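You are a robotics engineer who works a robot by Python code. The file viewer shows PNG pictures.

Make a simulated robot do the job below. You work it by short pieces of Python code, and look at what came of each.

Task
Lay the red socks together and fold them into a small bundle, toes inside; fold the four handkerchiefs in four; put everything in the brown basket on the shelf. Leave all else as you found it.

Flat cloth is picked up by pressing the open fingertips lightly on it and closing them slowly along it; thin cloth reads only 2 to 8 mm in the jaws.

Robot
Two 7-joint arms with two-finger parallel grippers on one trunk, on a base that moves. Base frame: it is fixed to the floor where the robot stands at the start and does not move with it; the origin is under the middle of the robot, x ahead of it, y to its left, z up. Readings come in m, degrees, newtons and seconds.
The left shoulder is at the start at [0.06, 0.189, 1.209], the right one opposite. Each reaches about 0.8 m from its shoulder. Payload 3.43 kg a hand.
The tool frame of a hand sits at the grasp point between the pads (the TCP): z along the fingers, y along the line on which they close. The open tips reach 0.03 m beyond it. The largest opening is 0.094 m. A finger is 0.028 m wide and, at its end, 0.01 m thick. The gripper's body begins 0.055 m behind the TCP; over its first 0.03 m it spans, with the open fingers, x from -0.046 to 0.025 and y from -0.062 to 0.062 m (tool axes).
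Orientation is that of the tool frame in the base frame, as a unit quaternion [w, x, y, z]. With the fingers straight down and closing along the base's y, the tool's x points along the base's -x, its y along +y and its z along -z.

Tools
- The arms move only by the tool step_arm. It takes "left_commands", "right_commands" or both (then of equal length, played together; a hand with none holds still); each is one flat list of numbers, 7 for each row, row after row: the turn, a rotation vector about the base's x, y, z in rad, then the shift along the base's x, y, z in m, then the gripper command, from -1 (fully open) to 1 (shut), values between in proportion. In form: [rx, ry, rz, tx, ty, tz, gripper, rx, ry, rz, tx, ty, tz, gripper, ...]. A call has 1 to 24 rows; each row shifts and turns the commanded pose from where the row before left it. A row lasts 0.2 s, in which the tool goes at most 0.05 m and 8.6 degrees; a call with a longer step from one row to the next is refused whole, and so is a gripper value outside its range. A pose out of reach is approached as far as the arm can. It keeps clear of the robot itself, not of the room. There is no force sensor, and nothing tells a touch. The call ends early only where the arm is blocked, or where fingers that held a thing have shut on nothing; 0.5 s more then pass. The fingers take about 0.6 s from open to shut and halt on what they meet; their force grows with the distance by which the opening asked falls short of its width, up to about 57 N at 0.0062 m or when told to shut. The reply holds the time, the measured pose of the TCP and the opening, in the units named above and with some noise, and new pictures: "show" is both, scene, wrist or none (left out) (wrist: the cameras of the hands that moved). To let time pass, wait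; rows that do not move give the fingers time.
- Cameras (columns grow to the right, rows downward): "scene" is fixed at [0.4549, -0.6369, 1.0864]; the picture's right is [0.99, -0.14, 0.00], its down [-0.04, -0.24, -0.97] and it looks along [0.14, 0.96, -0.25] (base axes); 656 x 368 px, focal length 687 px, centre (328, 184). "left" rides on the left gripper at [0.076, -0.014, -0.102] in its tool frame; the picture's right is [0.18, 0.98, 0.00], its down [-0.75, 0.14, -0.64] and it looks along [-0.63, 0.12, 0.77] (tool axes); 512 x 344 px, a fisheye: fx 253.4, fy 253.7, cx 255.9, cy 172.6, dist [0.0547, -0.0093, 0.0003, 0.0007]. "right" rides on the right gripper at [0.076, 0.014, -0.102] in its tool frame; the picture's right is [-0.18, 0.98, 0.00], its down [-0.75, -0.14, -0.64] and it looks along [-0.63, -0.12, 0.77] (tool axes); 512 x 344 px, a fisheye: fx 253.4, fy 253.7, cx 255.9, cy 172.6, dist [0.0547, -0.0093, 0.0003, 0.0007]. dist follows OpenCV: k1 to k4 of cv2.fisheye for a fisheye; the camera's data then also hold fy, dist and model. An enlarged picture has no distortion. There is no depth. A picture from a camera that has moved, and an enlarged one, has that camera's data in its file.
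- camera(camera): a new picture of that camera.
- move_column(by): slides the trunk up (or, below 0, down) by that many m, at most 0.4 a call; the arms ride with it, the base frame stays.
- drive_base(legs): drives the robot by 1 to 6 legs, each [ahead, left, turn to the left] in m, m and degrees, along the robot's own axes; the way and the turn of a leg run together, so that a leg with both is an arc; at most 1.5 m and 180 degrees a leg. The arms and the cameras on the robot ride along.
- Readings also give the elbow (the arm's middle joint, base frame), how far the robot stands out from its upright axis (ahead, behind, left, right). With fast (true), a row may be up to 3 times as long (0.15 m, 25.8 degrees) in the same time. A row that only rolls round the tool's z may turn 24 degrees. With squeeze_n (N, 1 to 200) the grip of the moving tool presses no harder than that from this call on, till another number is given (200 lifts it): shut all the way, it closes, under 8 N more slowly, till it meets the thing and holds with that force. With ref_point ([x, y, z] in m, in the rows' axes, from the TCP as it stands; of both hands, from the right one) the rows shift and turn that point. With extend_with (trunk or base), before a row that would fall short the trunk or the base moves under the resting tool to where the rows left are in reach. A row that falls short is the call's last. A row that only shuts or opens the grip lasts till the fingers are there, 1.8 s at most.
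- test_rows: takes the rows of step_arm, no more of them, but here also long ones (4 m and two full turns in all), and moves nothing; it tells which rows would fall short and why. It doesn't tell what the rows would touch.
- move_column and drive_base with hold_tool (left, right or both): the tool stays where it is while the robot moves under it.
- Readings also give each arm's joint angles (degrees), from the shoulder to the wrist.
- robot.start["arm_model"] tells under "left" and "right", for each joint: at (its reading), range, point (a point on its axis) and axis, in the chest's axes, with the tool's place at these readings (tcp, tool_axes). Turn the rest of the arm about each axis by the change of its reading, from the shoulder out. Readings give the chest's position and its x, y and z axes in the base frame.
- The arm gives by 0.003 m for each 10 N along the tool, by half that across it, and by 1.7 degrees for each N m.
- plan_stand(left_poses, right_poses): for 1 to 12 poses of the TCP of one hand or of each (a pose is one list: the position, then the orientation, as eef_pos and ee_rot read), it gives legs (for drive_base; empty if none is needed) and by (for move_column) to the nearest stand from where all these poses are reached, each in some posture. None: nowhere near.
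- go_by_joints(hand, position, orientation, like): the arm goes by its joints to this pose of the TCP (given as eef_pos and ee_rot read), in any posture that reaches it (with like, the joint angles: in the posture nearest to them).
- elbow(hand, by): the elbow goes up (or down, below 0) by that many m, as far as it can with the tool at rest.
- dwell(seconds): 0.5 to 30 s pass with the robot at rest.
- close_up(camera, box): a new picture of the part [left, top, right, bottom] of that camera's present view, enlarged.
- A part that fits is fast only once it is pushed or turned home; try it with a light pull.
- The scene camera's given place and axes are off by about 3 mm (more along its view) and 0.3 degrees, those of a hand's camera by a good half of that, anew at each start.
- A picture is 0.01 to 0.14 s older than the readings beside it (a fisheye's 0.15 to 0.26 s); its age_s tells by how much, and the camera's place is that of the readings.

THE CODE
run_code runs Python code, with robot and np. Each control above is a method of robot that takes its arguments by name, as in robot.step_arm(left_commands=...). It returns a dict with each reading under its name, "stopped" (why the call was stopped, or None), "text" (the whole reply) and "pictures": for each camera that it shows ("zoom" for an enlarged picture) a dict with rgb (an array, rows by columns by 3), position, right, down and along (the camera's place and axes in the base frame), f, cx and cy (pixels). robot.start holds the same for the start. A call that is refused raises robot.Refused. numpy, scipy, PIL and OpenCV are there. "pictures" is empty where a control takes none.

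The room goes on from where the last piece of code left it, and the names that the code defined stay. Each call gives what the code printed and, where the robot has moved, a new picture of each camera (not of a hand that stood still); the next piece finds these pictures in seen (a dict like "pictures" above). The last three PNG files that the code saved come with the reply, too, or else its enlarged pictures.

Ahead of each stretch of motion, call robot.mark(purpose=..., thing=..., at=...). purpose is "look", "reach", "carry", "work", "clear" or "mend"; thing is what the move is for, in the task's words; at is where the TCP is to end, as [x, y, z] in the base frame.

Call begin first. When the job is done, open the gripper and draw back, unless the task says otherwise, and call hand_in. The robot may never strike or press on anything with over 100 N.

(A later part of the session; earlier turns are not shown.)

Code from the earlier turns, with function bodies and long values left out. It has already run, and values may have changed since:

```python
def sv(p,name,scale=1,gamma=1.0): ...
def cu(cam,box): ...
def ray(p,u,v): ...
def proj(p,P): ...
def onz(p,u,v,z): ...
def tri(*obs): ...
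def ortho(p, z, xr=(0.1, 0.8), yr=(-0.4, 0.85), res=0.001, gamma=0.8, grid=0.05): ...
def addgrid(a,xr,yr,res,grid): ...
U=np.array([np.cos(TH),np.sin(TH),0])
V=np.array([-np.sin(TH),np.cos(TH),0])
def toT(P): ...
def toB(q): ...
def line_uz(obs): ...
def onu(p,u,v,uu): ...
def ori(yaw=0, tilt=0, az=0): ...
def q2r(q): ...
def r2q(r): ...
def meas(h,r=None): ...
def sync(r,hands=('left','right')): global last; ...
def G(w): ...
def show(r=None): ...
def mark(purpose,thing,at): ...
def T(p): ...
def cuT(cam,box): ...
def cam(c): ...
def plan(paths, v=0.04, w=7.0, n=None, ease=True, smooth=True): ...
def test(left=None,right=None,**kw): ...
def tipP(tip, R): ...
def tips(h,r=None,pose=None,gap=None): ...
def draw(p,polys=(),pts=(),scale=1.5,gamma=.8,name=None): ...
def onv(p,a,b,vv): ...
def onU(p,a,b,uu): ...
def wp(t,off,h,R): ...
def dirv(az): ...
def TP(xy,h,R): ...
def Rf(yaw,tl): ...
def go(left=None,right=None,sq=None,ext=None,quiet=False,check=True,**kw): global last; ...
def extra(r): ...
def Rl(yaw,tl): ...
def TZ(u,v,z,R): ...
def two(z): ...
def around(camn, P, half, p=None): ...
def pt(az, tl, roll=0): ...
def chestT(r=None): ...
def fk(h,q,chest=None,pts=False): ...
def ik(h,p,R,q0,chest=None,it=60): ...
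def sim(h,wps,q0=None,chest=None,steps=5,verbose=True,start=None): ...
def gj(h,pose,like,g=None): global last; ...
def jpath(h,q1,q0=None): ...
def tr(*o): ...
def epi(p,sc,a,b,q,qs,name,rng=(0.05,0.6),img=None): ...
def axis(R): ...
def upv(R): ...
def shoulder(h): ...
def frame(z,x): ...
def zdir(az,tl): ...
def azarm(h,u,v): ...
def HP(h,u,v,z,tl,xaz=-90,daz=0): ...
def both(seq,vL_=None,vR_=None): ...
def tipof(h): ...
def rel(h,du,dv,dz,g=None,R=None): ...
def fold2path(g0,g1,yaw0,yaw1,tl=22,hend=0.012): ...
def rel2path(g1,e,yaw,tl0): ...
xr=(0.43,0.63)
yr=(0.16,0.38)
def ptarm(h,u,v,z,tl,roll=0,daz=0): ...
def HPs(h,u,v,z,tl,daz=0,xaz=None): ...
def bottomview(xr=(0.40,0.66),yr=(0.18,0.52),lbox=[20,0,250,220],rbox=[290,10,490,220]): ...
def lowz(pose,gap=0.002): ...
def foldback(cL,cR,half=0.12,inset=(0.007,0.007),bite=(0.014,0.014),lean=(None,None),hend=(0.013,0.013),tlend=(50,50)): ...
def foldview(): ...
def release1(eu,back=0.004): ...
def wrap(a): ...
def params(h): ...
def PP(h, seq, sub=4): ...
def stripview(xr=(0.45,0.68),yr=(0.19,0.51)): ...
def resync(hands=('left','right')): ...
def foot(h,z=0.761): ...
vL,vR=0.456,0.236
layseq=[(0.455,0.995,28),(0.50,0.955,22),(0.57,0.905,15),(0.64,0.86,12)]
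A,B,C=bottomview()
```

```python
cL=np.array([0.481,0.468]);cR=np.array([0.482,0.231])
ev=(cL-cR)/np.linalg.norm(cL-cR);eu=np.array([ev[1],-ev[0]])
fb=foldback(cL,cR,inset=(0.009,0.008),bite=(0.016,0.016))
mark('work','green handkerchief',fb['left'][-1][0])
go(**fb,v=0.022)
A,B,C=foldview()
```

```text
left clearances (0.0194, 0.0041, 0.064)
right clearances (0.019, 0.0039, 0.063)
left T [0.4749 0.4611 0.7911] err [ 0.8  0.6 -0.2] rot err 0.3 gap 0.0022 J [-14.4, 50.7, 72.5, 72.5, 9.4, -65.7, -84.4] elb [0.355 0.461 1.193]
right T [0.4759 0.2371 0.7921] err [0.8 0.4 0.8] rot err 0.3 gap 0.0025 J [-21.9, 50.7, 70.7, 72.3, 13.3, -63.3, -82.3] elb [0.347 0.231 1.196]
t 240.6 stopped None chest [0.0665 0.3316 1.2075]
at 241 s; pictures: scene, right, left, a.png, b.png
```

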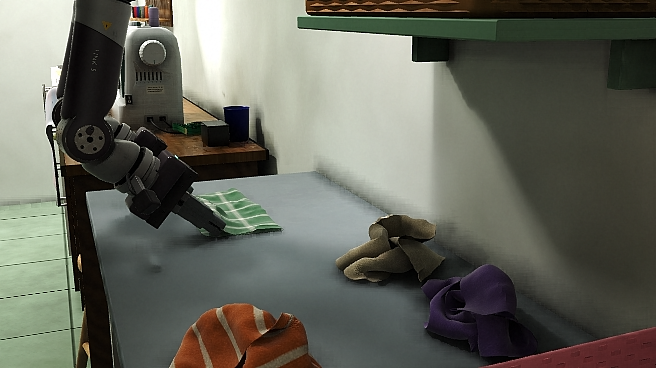

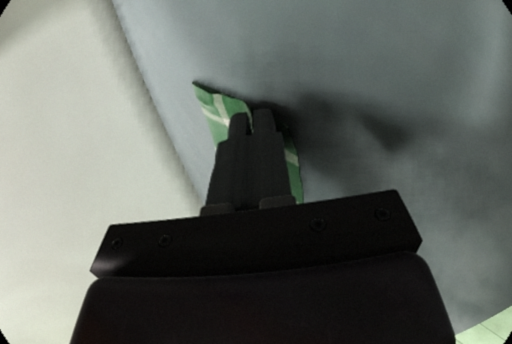

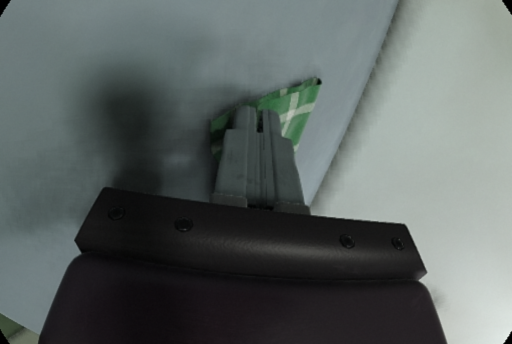

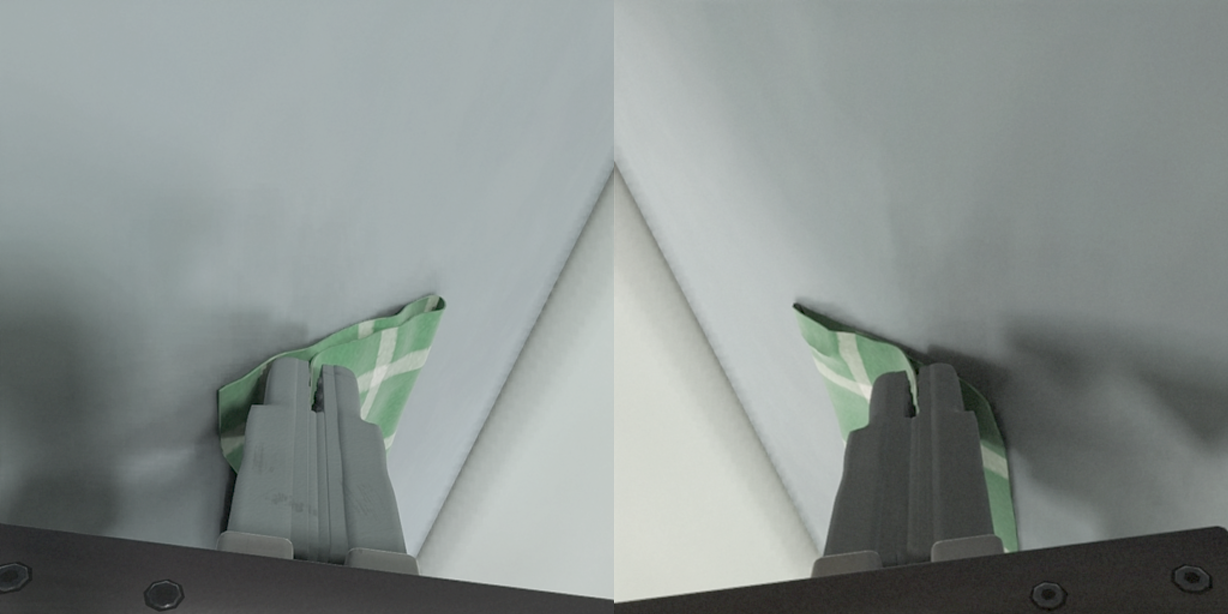

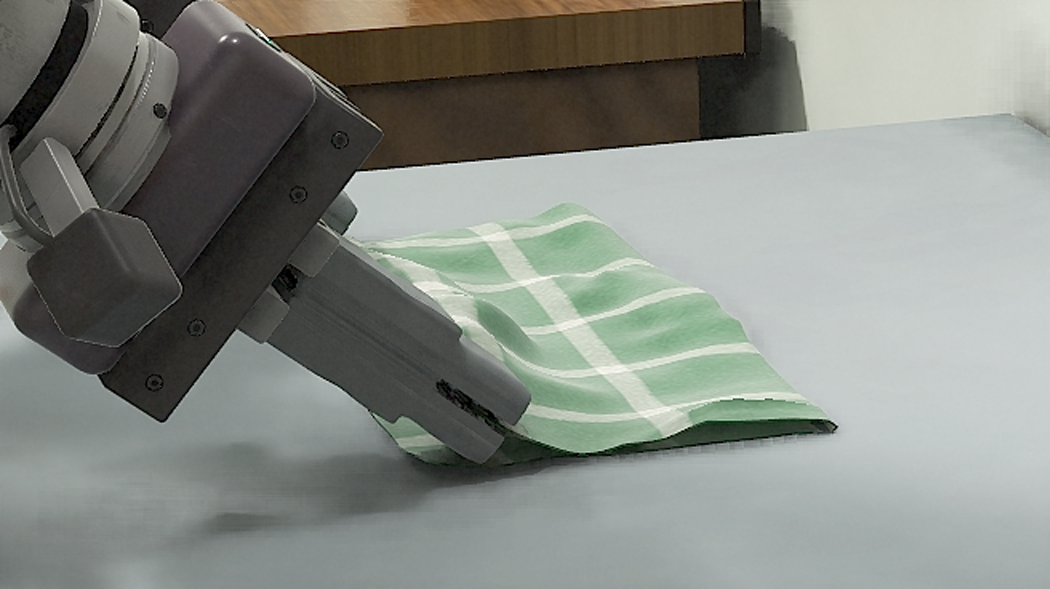

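```python
print(onz(C,218/1.2,388/1.2,0.765),onz(A,(992-614)/1.2,405/1.2,0.765),onz(B,425/1.6,462/1.6,0.762))
print(onz(C,446/1.2,300/1.2,0.765),onz(A,(794-614)/1.2,303/1.2,0.765),onz(B,836/1.6,428/1.6,0.764))
print(tipof('left'),tipof('right'))
A2=cuT('right',[220,80,310,170]);C2=cuT('left',[205,80,295,170]);sv(np.hstack([draw(C2,gamma=.5,scale=1.2),draw(A2,gamma=.5,scale=1.2)]),'a.png')
```

```text
[0.4677 0.4733 0.765 ] [0.4764 0.2343 0.765 ] [0.4829 0.2411 0.762 ]
[0.5954 0.4728 0.765 ] [0.5854 0.2293 0.765 ] [0.596  0.2227 0.764 ]
[0.497  0.4591 0.772 ] [0.498  0.2391 0.772 ]
at 241 s; pictures: a.png
```

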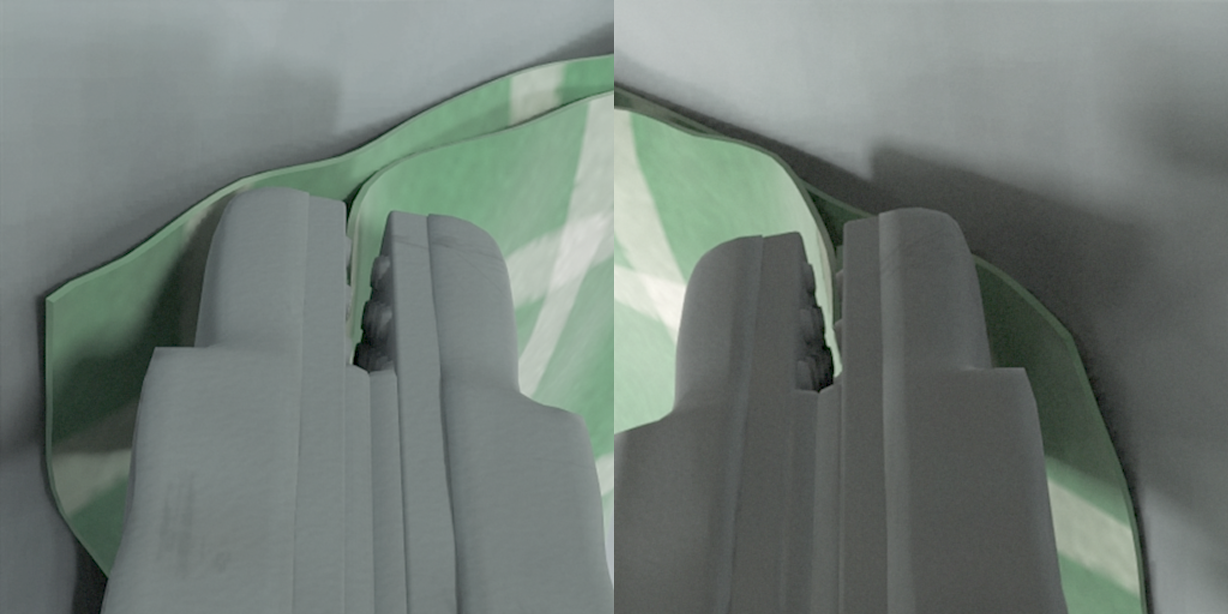

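```python
mark('clear','green handkerchief',[0.44,0.46,0.81])
release1(eu,0.002)
mark('reach','green handkerchief',[0.532,0.462,0.87])
go(left=PP('left',[(0.475,0.46,0.83,32,105,0,G(.025)),(0.53,0.461,0.84,3,180,0,G(.034))]),right=PP('right',[(0.45,0.2,0.84,38,-90,0,G(.02)),(0.44,0.02,0.89,15,-90,0,G(.034))]),v=0.035)
A,B,C=stripview()
```

```text
Traceback (most recent call last):
  File "code113", line 4, in <module>
    go(left=PP('left',[(0.475,0.46,0.83,32,105,0,G(.025)),(0.53,0.461,0.84,3,180,0,G(.034))]),right=PP('right',[(0.45,0.2,0.84,38,-90,0,G(.02)),(0.44,0.02,0.89,15,-90,0,G(.034))]),v=0.035)
    ~~^^^^^^^^^^^^^^^^^^^^^^^^^^^^^^^^^^^^^^^^^^^^^^^^^^^^^^^^^^^^^^^^^^^^^^^^^^^^^^^^^^^^^^^^^^^^^^^^^^^^^^^^^^^^^^^^^^^^^^^^^^^^^^^^^^^^^^^^^^^^^^^^^^^^^^^^^^^^^^^^^^^^^^^^^^^^^^^^^^^^^^
  File "code30", line 12, in go
    raise RuntimeError('not moved: '+t['text'])
RuntimeError: not moved: left hand would fall short: row 15, 16 (row 15: the arm can't take that pose from this posture; short by 0.006 m and 6.0 degrees; another posture of the arm reaches the last pose; with extend_with the robot looks for a place from which the rows are in reach)
at 243 s; pictures: scene, right, left
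```

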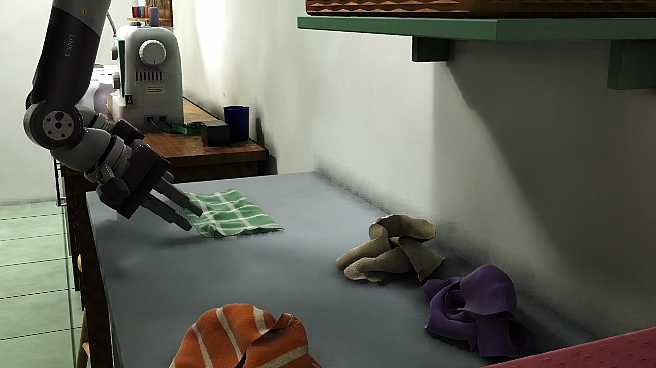

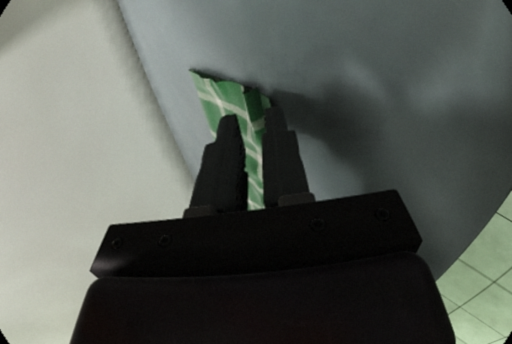

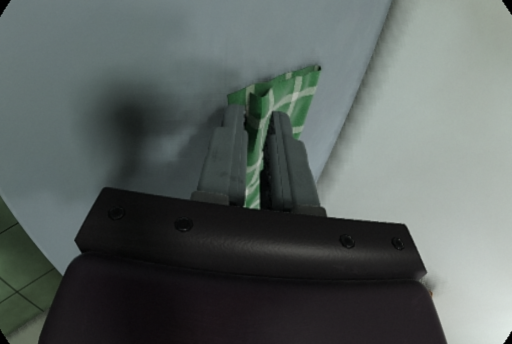

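```python
print([j['range'] for j in robot.start['arm_model']['left']['joints']] if 'joints' in robot.start['arm_model']['left'] else robot.start['arm_model']['left'])
show()
A=cuT('right',[160,30,340,220]);C=cuT('left',[180,30,360,220]);sv(np.hstack([draw(C,gamma=.55,scale=1.2),draw(A,gamma=.55,scale=1.2)]),'a.png')
B=cuT('scene',[160,165,320,255]);draw(B,name='b.png',gamma=.55,scale=1.6)
```

```text
{'at': [-1.48, 34.3, 18.67, 90.86, -0.23, 35.65, 1.45], 'range': [[-129.0, 129.0], [-18.0, 155.0], [-26.0, 95.0], [2.0, 147.0], [-164.0, 164.0], [-115.0, 55.0], [-172.0, 172.0]], 'point': [[0.0582, 0.1886, -0.0995], [0.058, 0.1886, 0.0005], [0.1472, 0.1862, 0.1318], [0.2947, 0.1824, 0.2], [0.3738, 0.1804, 0.1507], [0.4826, 0.1776, 0.0024], [0.4833, 0.1778, -0.0676]], 'axis': [[-0.0017, -0.0002, 1.0], [0.0259, 0.9997, 0.0003], [0.0259, 0.9997, 0.0003], [0.0259, 0.9997, 0.0003], [-0.5913, 0.0151, 0.8063], [0.0291, 0.9996, 0.0026], [-0.0108, -0.0023, 0.9999]], 'slides': [False, False, False, False, False, False, False], 'tcp': [0.4848, 0.1781, -0.2025], 'tool_axes': [[-0.9999, 0.0038, -0.0107], [0.0038, 1.0, 0.0024], [0.0108, 0.0023, -0.9999]]}
left T [0.4385 0.4608 0.8093] err [1.4 0.5 0. ] rot err 0.2 gap 0.0145 J [-17.7, 45.2, 76.9, 79.2, 11.7, -70.9, -82.1] elb [0.343 0.45  1.206]
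right T [0.4397 0.2363 0.8104] err [ 1.6 -0.2  1.1] rot err 0.6 gap 0.0155 J [-25.9, 44.9, 74.9, 79.2, 16.0, -67.8, -79.6] elb [0.334 0.244 1.211]
t 242.6 stopped None chest [0.0662 0.3315 1.2075]
at 243 s; pictures: a.png, b.png
```

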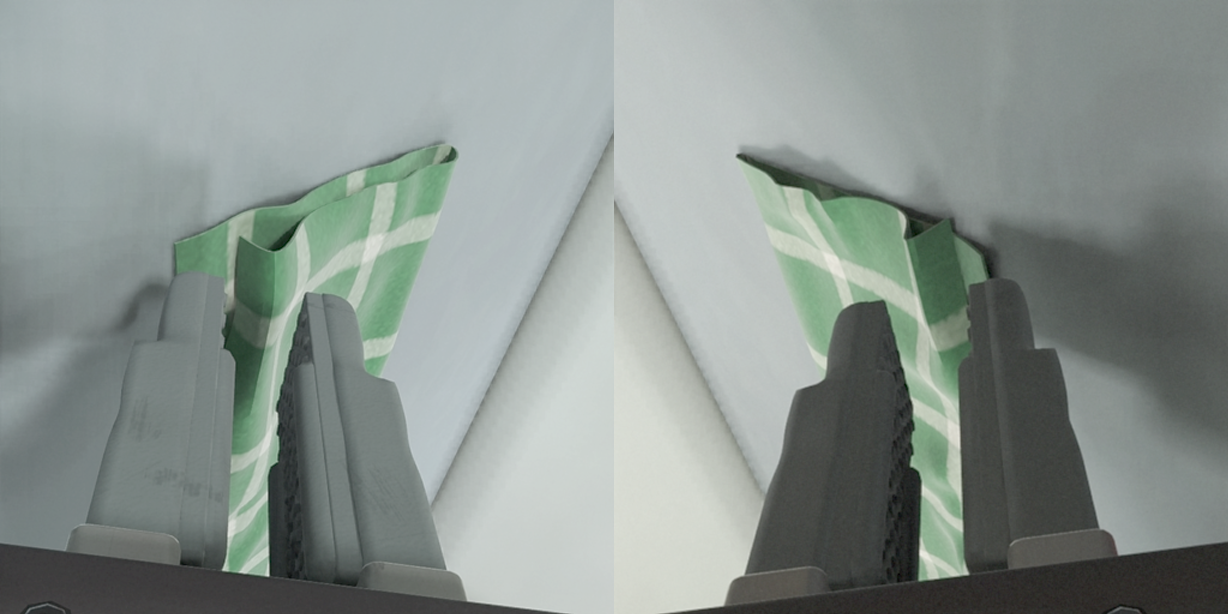

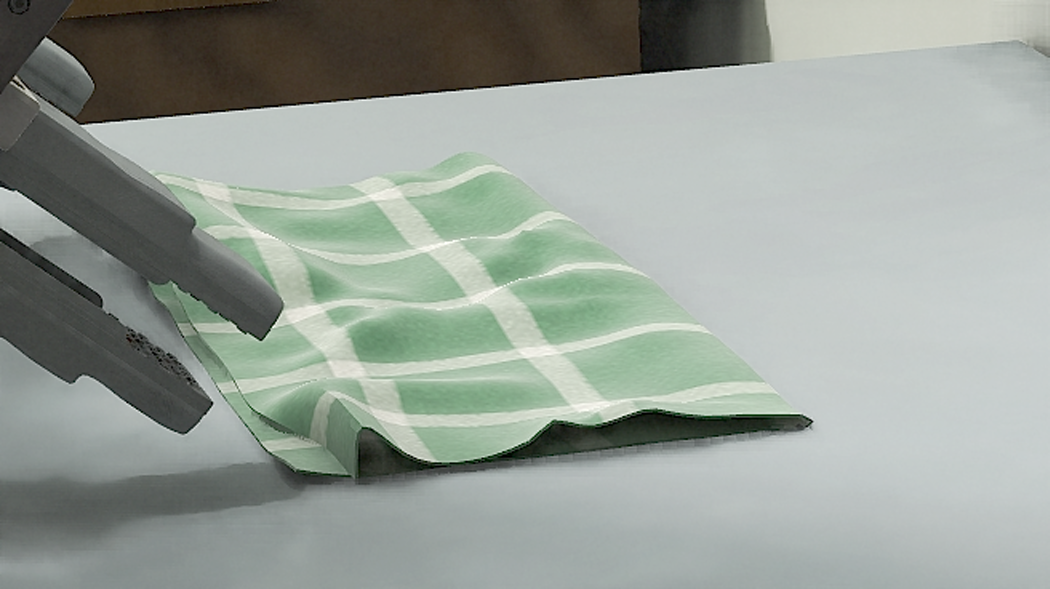

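```python
def Rl(yaw,tl):return ori(yaw+180,tl,yaw-90)
def rel2path(g1,e,yaw,tl0):
    R1_=Rl(yaw,-tl0*0.6);R2_=Rl(yaw,-2)
    return [(TP(g1+0.004*e,0.011,R1_),R1_,G(.006)),(TP(g1+0.013*e,0.012,R2_),R2_,G(.026)),(TP(g1+0.045*e,0.012,R2_),R2_,G(.026)),(TP(g1+0.04*e,0.06,Rl(yaw,0)),Rl(yaw,0))]
mark('reach','green handkerchief',[0.532,0.462,0.87])
go(left=PP('left',[(0.475,0.46,0.83,30,72,0,G(.025)),(0.53,0.461,0.84,2,0,0,G(.034))]),right=PP('right',[(0.45,0.2,0.84,38,-90,0,G(.02)),(0.44,0.02,0.89,15,-90,0,G(.034))]),v=0.035)
C=cuT('left',[100,0,480,200]);A=cuT('right',[330,0,512,200]);B=cuT('scene',[160,165,320,255]);draw(B,name='b.png',gamma=.55,scale=1.6)
xr=(0.43,0.66);yr=(0.19,0.51)
sv(np.hstack([ortho(C,.764,xr,yr,0.0005,gamma=.6,grid=.02),ortho(A,.764,xr,yr,0.0005,gamma=.6,grid=.02)]),'a.png')
```

```text
Traceback (most recent call last):
  File "code115", line 6, in <module>
    go(left=PP('left',[(0.475,0.46,0.83,30,72,0,G(.025)),(0.53,0.461,0.84,2,0,0,G(.034))]),right=PP('right',[(0.45,0.2,0.84,38,-90,0,G(.02)),(0.44,0.02,0.89,15,-90,0,G(.034))]),v=0.035)
    ~~^^^^^^^^^^^^^^^^^^^^^^^^^^^^^^^^^^^^^^^^^^^^^^^^^^^^^^^^^^^^^^^^^^^^^^^^^^^^^^^^^^^^^^^^^^^^^^^^^^^^^^^^^^^^^^^^^^^^^^^^^^^^^^^^^^^^^^^^^^^^^^^^^^^^^^^^^^^^^^^^^^^^^^^^^^^^^^^^^^^
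  File "code30", line 12, in go
    raise RuntimeError('not moved: '+t['text'])
RuntimeError: not moved: left hand would fall short: row 14, 15 (row 14: joint 5 at its end (1 is at the shoulder); short by 0.003 m and 3.0 degrees; another posture of the arm reaches the last pose; with extend_with the robot looks for a place from which the rows are in reach)
at 243 s; pictures: scene
```

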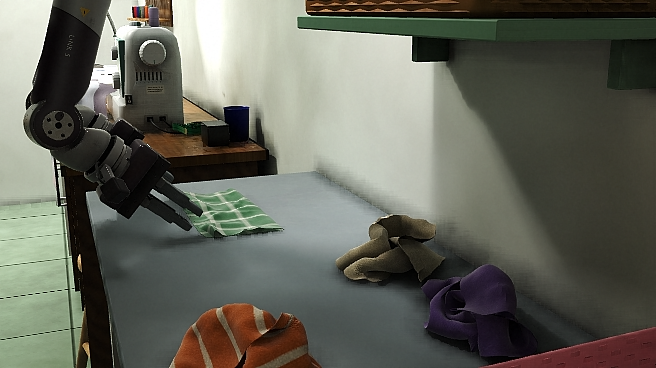

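```python
def Rl(yaw,tl):return ori(yaw,tl,yaw-90)
print(params('left'),shoulder('left'))
W=PP('left',[(0.475,0.46,0.83,32,105,0,G(.025)),(0.53,0.461,0.84,3,180,0,G(.034))])
sim('left',W)
for seq in ([(0.475,0.46,0.83,32,105,0,G(.025)),(0.53,0.461,0.84,3,180,0,G(.034))],
            [(0.475,0.46,0.83,32,105,0,G(.025)),(0.53,0.461,0.84,0,180,0,G(.034))],
            [(0.48,0.46,0.83,32,105,0,G(.025)),(0.52,0.461,0.845,10,140,0,G(.034)),(0.53,0.461,0.84,0,180,0,G(.034))],
            [(0.48,0.46,0.83,36,100,0,G(.025)),(0.52,0.461,0.845,8,125,0,G(.034)),(0.53,0.461,0.84,0,180,0,G(.034))]):
    test(left=PP('left',seq),v=0.035)
```

```text
[np.float64(0.4600381612788675), np.float64(0.4589114733081081), np.float64(0.79), np.float64(50.00000000000001), np.float64(90.24175290926811), np.float64(6.722751615843833), 0.6595744680851063] [0.1247 0.52   1.2079]
left [0.44  0.461 0.824] q [-14.  40.  75.  84.   7. -66. -82.] err 0.0001 wrist [0.292 0.477 0.965] elb [0.348 0.462 1.232]
left [0.445 0.462 0.837] q [-12.  35.  73.  89.   3. -59. -79.] err 0.0001 wrist [0.308 0.481 0.989] elb [0.351 0.472 1.258]
left [0.451 0.463 0.848] q [-10.  31.  69.  93.   1. -50. -75.] err 0.0001 wrist [0.329 0.483 1.011] elb [0.353 0.478 1.283]
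left [0.459 0.463 0.855] q [-10.  29.  65.  94.   0. -40. -69.] err 0.0001 wrist [0.352 0.481 1.029] elb [0.354 0.481 1.302]
left [0.47  0.462 0.861] q [ -9.  29.  60.  94.  -0. -28. -58.] err 0.0002 wrist [0.382 0.477 1.045] elb [0.358 0.481 1.317]
left [0.486 0.462 0.865] q [ -9.  31.  54.  91.  -0. -14. -40.] err 0.0000 wrist [0.42  0.473 1.059] elb [0.364 0.482 1.326]
left [0.506 0.462 0.869] q [ -9.  37.  44.  88.  10.   0. -27.] err 0.0001 wrist [0.466 0.468 1.07 ] elb [0.379 0.481 1.328]
left [0.528 0.461 0.87 ] q [ -8.  69. -14. 111.   0.  11.   8.] err 0.0005 wrist [0.518 0.463 1.075] elb [0.419 0.477 1.329]
Traceback (most recent call last):
  File "code116", line 9, in <module>
    test(left=PP('left',seq),v=0.035)
    ~~~~^^^^^^^^^^^^^^^^^^^^^^^^^^^^^
  File "code14", line 38, in test
    out=plan(paths,**kw);N=len(next(iter(out.values()))[0]);a={}
  File "code14", line 30, in plan
    dp=toB(Ps[i]-p);rv=toB((Rs[i]*R.inv()).as_rotvec())
  File "code7", line 10, in toB
    def toB(q):return q[0]*U+q[1]*V+q[2]*W
                                    ~~~~^~
TypeError: can't multiply sequence by non-int of type 'numpy.float64'
at 243 s; pictures: none, as the robot has not moved
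```

```python
W=np.array([0,0,1.]);print(U,V,W,toB(np.array([1.,0,0])),toT(toB(np.array([.3,.2,.1]))))
show()
for seq in ([(0.475,0.46,0.83,32,105,0,G(.025)),(0.53,0.461,0.84,3,180,0,G(.034))],
            [(0.475,0.46,0.83,32,105,0,G(.025)),(0.53,0.461,0.84,0,180,0,G(.034))],
            [(0.48,0.46,0.83,32,105,0,G(.025)),(0.52,0.461,0.845,10,140,0,G(.034)),(0.53,0.461,0.84,0,180,0,G(.034))],
            [(0.48,0.46,0.83,36,100,0,G(.025)),(0.52,0.461,0.845,8,125,0,G(.034)),(0.53,0.461,0.84,0,180,0,G(.034))]):
    test(left=PP('left',seq),v=0.035)
```

```text
[0.974  0.2267 0.    ] [-0.2267  0.974   0.    ] [0. 0. 1.] [0.974  0.2267 0.    ] [0.3 0.2 0.1]
left T [0.4385 0.4608 0.8093] err [1.4 0.5 0. ] rot err 0.2 gap 0.0145 J [-17.7, 45.2, 76.9, 79.2, 11.7, -70.9, -82.1] elb [0.343 0.45  1.206]
right T [0.4397 0.2363 0.8104] err [ 1.6 -0.2  1.1] rot err 0.6 gap 0.0155 J [-25.9, 44.9, 74.9, 79.2, 16.0, -67.8, -79.6] elb [0.334 0.244 1.211]
t 242.6 stopped None chest [0.0662 0.3315 1.2075]
N 17 left hand would fall short: row 15, 16 (row 15: the arm can't take that pose from this posture; short by 0.006 m and 6.0 degrees; another posture of the arm reaches the last pose; with extend_with the robot looks for a place from which the rows are in reach)
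N 17 left hand would fall short: row 14, 15, 17 (row 14: the arm can't take that pose from this posture; short by 0.005 m and 6.0 degrees; another posture of the arm reaches the last pose; with extend_with the robot looks for a place from which the rows are in reach)
N 17 every row is in reach
N 18 every row is in reach
at 243 s; pictures: scene
```

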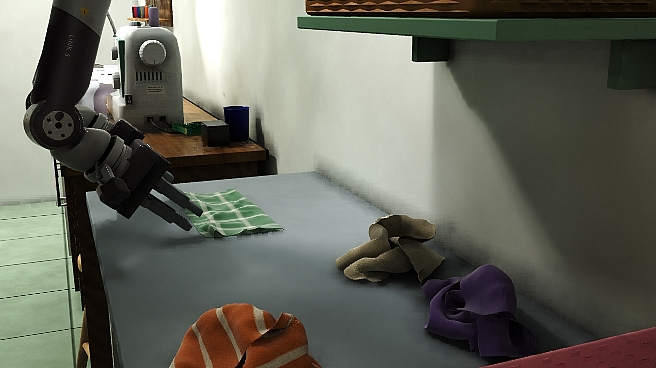

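```python
mark('reach','green handkerchief',[0.53,0.461,0.87])
go(left=PP('left',[(0.48,0.46,0.83,36,100,0,G(.025)),(0.52,0.461,0.845,8,125,0,G(.034)),(0.53,0.461,0.84,0,180,0,G(.034))]),
   right=PP('right',[(0.455,0.22,0.83,38,-90,0,G(.02)),(0.445,0.11,0.875,22,-90,0,G(.03)),(0.44,0.02,0.89,15,-90,0,G(.034))]),v=0.035)
A,B,C=stripview(xr=(0.43,0.66))
```

```text
left T [0.5308 0.4616 0.8696] err [ 0.8  0.6 -0.4] rot err 0.5 gap 0.034 J [-8.2, 47.5, 29.8, 82.0, -1.2, 20.6, 9.4] elb [0.401 0.48  1.316]
right T [0.434  0.0228 0.919 ] err [1.2 0.  0. ] rot err 0.4 gap 0.033 J [21.2, 18.5, 50.6, 104.1, -2.7, -8.2, -108.1] elb [0.32  0.065 1.383]
t 247.8 stopped None chest [0.0668 0.3309 1.2073]
at 248 s; pictures: scene, right, left, b.png, a.png
```

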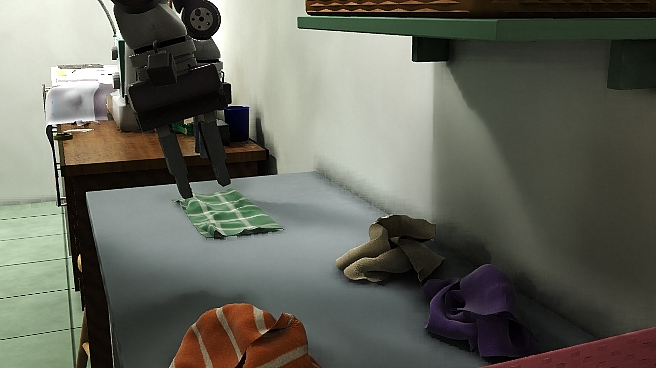

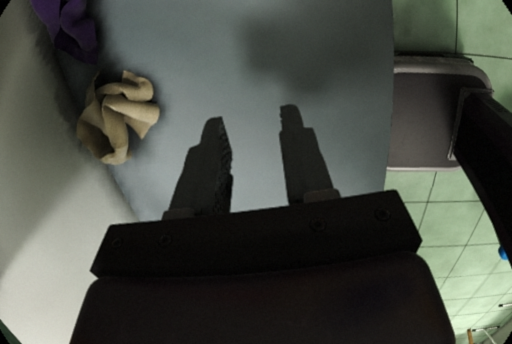

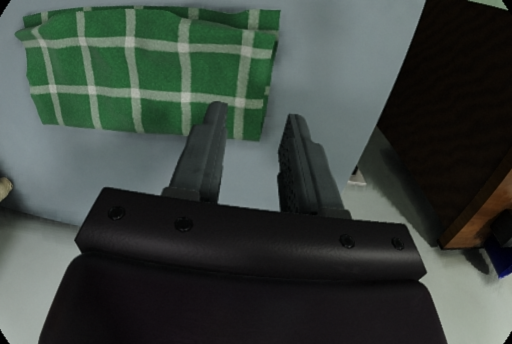

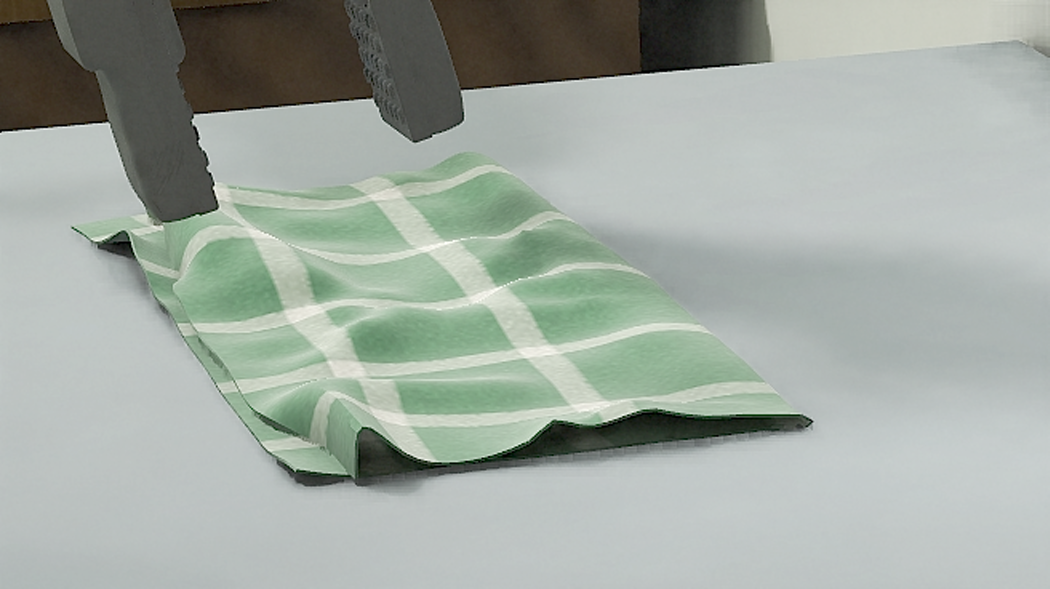

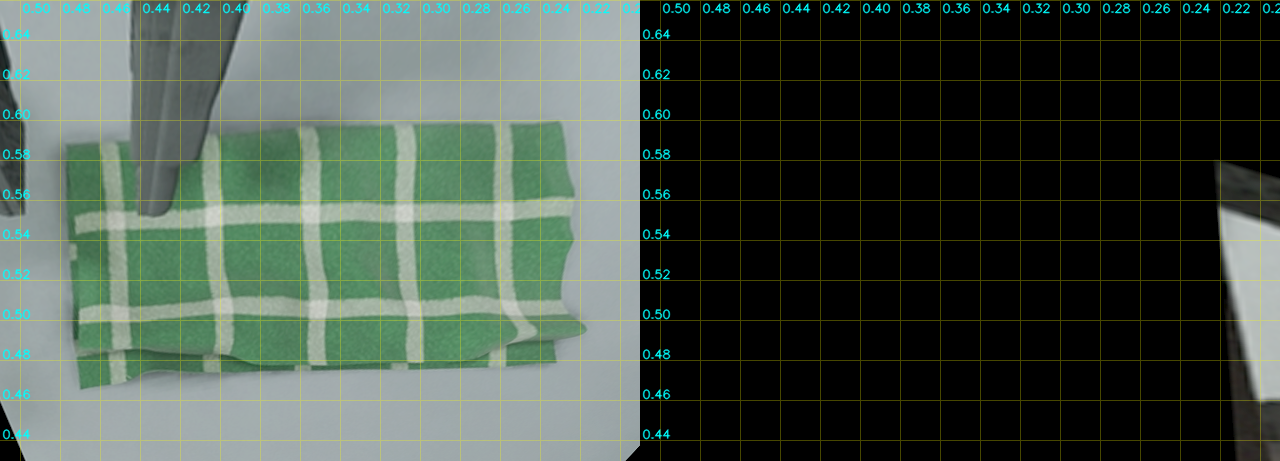

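```python
def edgepinch(h,E,e,R,hh,out=0.005,w=0.034,hover=True,v=0.03):
    # E: point on the edge, e: unit vector pointing into the cloth
    E=np.array(E);c=E+(w/2-out)*e
    go(**{h:([(TP(c,0.02,R),R,G(w))] if hover else [])+[(TP(c,hh,R),R,G(w))]},v=[v,0.012] if hover else 0.012,quiet=True)
    g=c+(w/2-0.002)*e
    go(**{h:[(TP(g,hh,R),R,1)]},n=[7],ease=False)
    return g
yaw0,yaw1=2.5,-1.0
mark('reach','green handkerchief',[0.531,0.462,0.79])
e=np.array([np.sin(np.radians(yaw0)),-np.cos(np.radians(yaw0))])
g0=edgepinch('left',[0.530,0.4745],e,Rl(yaw0,2),0.0)
g1=np.array([0.5385,0.231+0.038])
f2=fold2path(g0,g1,yaw0,yaw1,tl=15)
mark('work','green handkerchief',f2[-1][0])
go(left=f2[:1],v=0.022)
C=cuT('left',[20,0,340,220]);draw(C,name='a.png',gamma=.55,scale=1.6);B=cuT('scene',[160,145,320,255]);draw(B,name='b.png',gamma=.55,scale=1.6)
```

```text
left T [0.5335 0.4491 0.7924] err [2.3 0.5 3.4] rot err 0.6 gap 0.007 J [-8.9, 61.4, 29.8, 71.5, 5.9, 16.6, 6.2] elb [0.418 0.474 1.246]
right T [0.4333 0.0235 0.9195] err [0.5 0.7 0.5] rot err 0.4 gap 0.033 J [21.1, 18.4, 50.6, 104.1, -2.4, -8.2, -108.3] elb [0.32  0.066 1.383]
t 250.9 stopped None chest [0.0655 0.3311 1.2076]
left T [0.5327 0.4367 0.8294] err [1.1 0.3 0.7] rot err 0.4 gap 0.007 J [-11.9, 55.3, 29.2, 76.0, -3.1, 19.6, 17.4] elb [0.411 0.459 1.279]
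right T [0.4339 0.0235 0.9195] err [1.2 0.7 0.5] rot err 0.4 gap 0.033 J [21.1, 18.3, 50.6, 104.2, -2.4, -8.2, -108.2] elb [0.32  0.066 1.383]
t 252.0 stopped None chest [0.067  0.3309 1.2076]
at 252 s; pictures: scene, left, a.png, b.png
```

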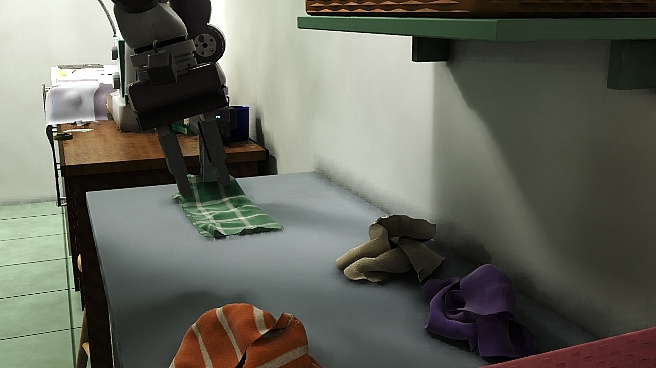

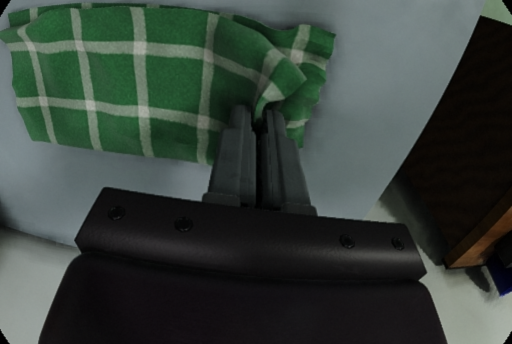

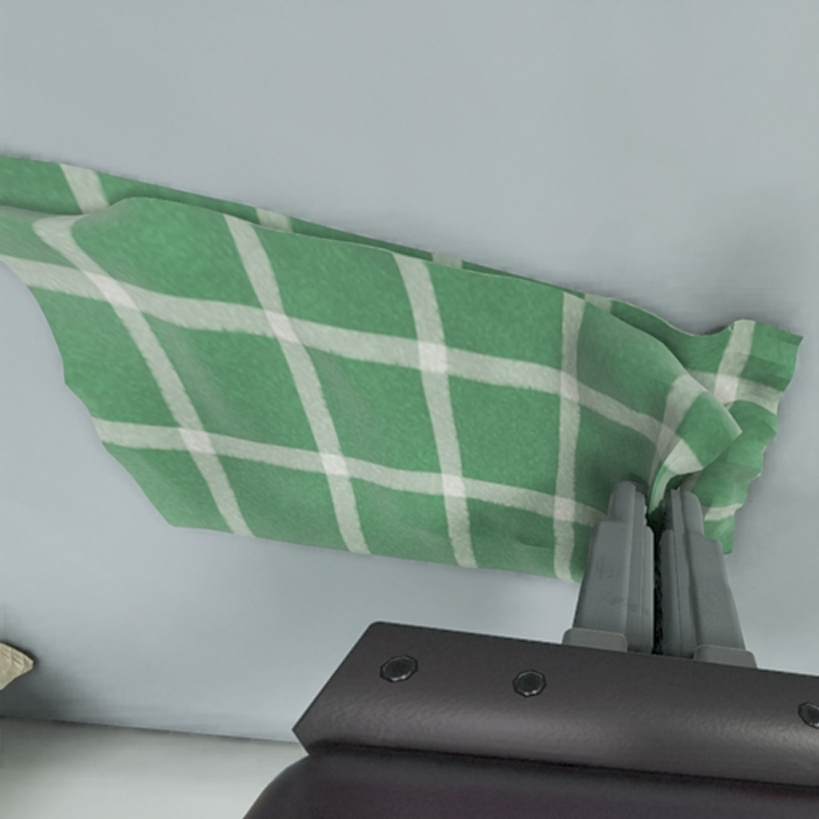

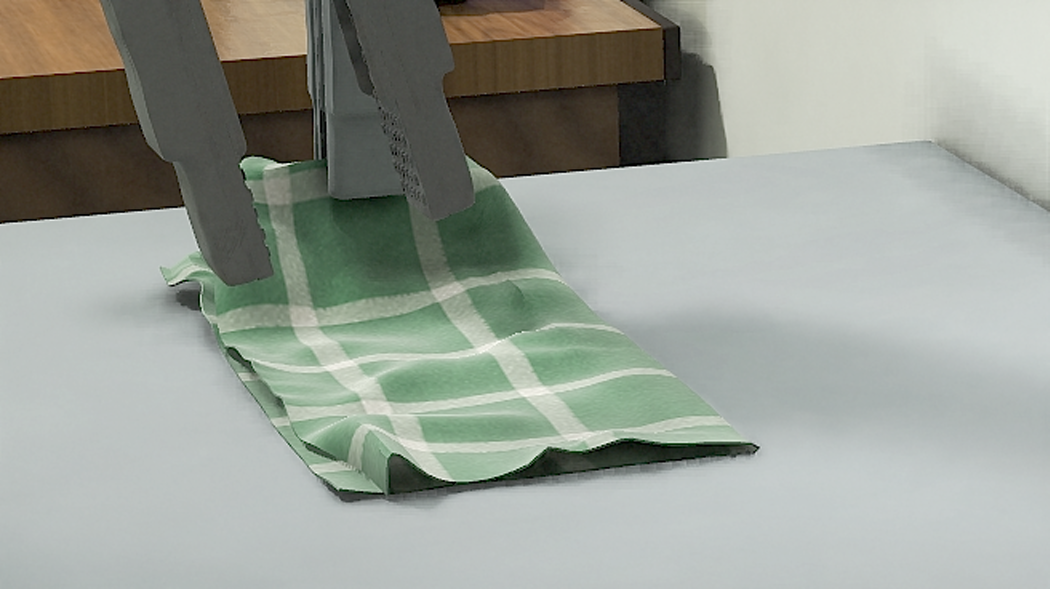

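```python
import linecache
ks=sorted([k for k in linecache.cache if k.startswith('code')],key=lambda s:int(s[4:]))
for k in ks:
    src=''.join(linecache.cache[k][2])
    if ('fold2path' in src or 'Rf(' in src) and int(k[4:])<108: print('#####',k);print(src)
C=cuT('left',[200,10,345,150]);draw(C,name='a.png',gamma=.55,scale=1.6)
```

```text
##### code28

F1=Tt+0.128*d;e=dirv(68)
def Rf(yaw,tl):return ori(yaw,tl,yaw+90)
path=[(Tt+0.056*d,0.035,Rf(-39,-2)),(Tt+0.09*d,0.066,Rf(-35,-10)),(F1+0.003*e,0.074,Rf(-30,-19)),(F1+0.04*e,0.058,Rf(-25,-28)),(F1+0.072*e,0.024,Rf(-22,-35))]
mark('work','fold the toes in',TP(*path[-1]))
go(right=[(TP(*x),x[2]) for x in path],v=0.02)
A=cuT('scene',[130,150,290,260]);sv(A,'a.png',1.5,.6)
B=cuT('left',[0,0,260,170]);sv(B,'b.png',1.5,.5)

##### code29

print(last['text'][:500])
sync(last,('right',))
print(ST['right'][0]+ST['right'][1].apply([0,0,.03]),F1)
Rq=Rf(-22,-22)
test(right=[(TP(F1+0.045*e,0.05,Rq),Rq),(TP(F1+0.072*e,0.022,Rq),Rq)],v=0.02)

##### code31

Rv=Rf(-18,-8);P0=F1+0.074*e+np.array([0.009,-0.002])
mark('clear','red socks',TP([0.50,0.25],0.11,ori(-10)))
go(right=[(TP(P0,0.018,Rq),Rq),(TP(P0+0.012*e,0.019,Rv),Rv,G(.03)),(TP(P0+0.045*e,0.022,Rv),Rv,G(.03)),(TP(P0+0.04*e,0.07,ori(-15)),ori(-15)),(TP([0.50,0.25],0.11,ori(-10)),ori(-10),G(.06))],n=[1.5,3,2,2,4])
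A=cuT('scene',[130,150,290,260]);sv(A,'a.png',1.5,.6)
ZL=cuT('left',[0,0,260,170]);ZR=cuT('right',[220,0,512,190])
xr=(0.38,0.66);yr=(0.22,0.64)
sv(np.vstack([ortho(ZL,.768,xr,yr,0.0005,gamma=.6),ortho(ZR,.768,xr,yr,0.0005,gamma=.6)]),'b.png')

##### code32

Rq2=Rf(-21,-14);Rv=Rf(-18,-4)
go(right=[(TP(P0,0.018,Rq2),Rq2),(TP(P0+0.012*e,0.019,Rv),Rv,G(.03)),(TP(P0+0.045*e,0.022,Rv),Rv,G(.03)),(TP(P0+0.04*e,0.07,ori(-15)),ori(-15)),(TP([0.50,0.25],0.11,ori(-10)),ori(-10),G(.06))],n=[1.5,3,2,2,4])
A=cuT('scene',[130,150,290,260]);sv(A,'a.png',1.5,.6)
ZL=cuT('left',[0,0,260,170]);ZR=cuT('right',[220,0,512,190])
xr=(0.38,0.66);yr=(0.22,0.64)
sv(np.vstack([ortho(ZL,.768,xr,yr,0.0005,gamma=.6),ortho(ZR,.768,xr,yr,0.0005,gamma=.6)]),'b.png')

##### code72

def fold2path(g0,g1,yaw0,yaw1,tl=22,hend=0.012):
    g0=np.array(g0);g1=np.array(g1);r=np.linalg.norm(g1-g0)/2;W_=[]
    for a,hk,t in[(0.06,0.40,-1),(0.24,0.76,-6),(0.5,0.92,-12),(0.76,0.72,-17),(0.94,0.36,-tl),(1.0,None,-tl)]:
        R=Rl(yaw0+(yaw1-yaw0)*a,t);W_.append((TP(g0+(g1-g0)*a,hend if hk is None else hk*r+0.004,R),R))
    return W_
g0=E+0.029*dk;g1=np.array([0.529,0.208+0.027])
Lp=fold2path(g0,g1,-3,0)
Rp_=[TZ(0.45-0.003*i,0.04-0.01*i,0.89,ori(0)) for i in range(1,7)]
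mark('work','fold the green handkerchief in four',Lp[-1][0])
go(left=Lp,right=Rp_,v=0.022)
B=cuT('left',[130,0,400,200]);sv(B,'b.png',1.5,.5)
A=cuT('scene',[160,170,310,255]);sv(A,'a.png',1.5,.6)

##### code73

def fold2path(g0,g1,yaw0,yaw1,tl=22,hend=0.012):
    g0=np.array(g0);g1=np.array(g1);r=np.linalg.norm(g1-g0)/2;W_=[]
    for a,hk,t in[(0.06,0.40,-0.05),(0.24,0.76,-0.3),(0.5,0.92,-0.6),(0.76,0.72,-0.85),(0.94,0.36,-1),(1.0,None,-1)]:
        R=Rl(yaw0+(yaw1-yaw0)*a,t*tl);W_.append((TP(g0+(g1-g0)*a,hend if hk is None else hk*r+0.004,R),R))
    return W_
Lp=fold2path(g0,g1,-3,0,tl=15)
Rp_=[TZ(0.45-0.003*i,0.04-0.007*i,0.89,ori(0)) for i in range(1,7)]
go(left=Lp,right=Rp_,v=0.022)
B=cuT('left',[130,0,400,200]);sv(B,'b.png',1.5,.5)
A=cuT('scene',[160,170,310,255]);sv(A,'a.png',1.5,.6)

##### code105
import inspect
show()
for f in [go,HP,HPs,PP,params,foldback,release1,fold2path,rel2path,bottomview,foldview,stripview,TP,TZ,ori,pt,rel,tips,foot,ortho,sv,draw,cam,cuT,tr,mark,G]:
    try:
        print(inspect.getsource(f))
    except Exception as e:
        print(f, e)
at 252 s; pictures: a.png
```

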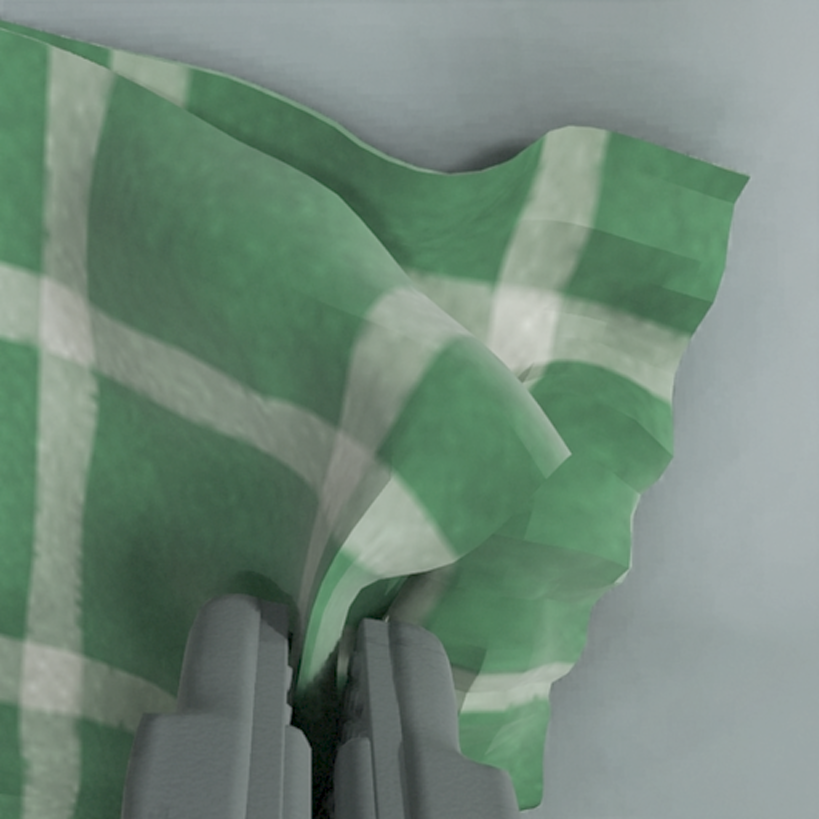

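```python
mark('mend','green handkerchief',[0.53,0.464,0.80])
R4=Rl(yaw0,4)
go(left=[(TP(g0,0.007,R4),R4,1),(TP(g0-0.018*e,0.012,R4),R4,G(.038))],n=[3,3],ease=False)
C=cuT('left',[170,10,350,190]);draw(C,foot('left'),name='a.png',gamma=.55,scale=1.6);B=cuT('scene',[160,165,290,245]);draw(B,name='b.png',gamma=.55,scale=1.6)
```

```text
left T [0.5307 0.468  0.8009] err [ 0.4  0.4 -0. ] rot err 0.3 gap 0.0377 J [-5.3, 58.5, 31.6, 73.1, 12.9, 16.5, -4.6] elb [0.417 0.492 1.256]
right T [0.4337 0.0237 0.9196] err [0.9 0.9 0.6] rot err 0.4 gap 0.033 J [21.1, 18.3, 50.7, 104.2, -2.5, -8.2, -108.2] elb [0.32  0.066 1.383]
t 253.6 stopped None chest [0.0668 0.3313 1.2076]
at 254 s; pictures: scene, left, a.png, b.png
```

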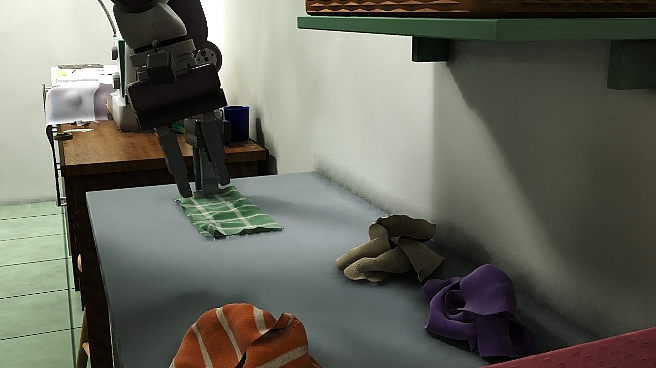

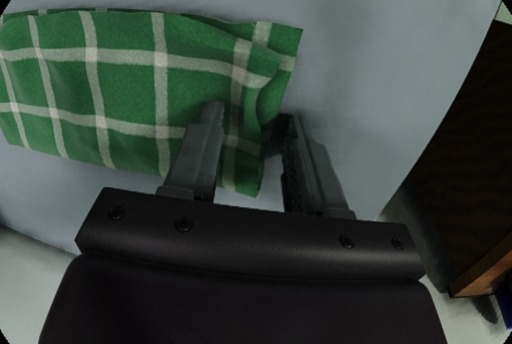

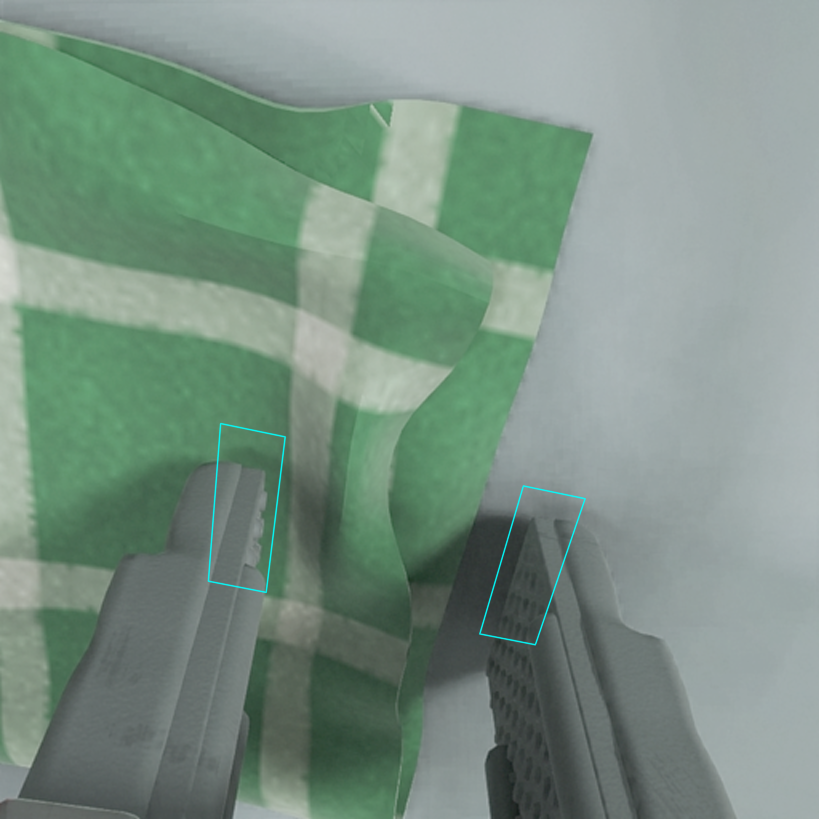

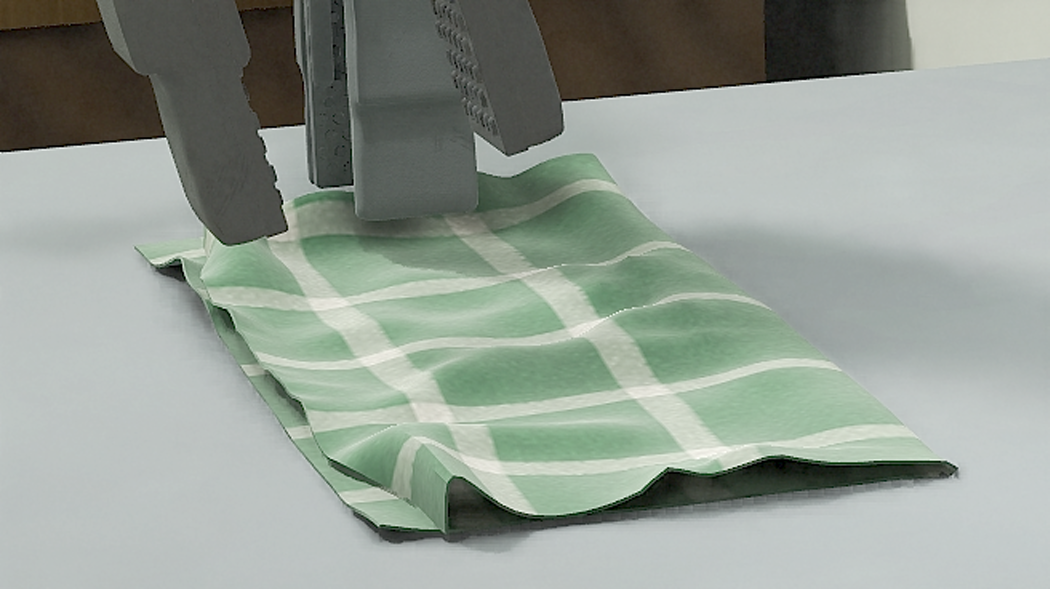

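```python
R4=Rl(yaw0,3.5);c=g0-0.018*e
go(left=[(TP(c,-0.002,R4),R4)],n=[3],quiet=False)
go(left=[(TP(c+0.009*e,-0.002,R4),R4,G(.020))],n=[4],ease=False)
C=cuT('left',[170,10,350,190]);draw(C,name='a.png',gamma=.55,scale=1.6)
```

```text
left T [0.5307 0.4674 0.7926] err [0.4 0.  5.7] rot err 0.9 gap 0.0377 J [-5.8, 60.7, 30.8, 72.1, 9.9, 15.8, -1.2] elb [0.42  0.489 1.247]
right T [0.4325 0.0228 0.9195] err [-0.2 -0.   0.5] rot err 0.3 gap 0.033 J [21.1, 18.5, 50.7, 104.1, -2.4, -8.2, -108.3] elb [0.32  0.066 1.383]
t 254.5 stopped None chest [0.0645 0.3305 1.2079]
left T [0.5326 0.4608 0.7922] err [1.9 2.4 5.3] rot err 0.9 gap 0.0175 J [-6.8, 61.1, 30.3, 71.7, 9.4, 16.3, 0.5] elb [0.42  0.485 1.246]
right T [0.4331 0.024  0.9196] err [0.3 1.2 0.6] rot err 0.4 gap 0.033 J [21.1, 18.5, 50.6, 104.0, -2.3, -8.1, -108.3] elb [0.32  0.066 1.383]
t 255.5 stopped None chest [0.0651 0.3316 1.2075]
at 256 s; pictures: scene, left, a.png
```

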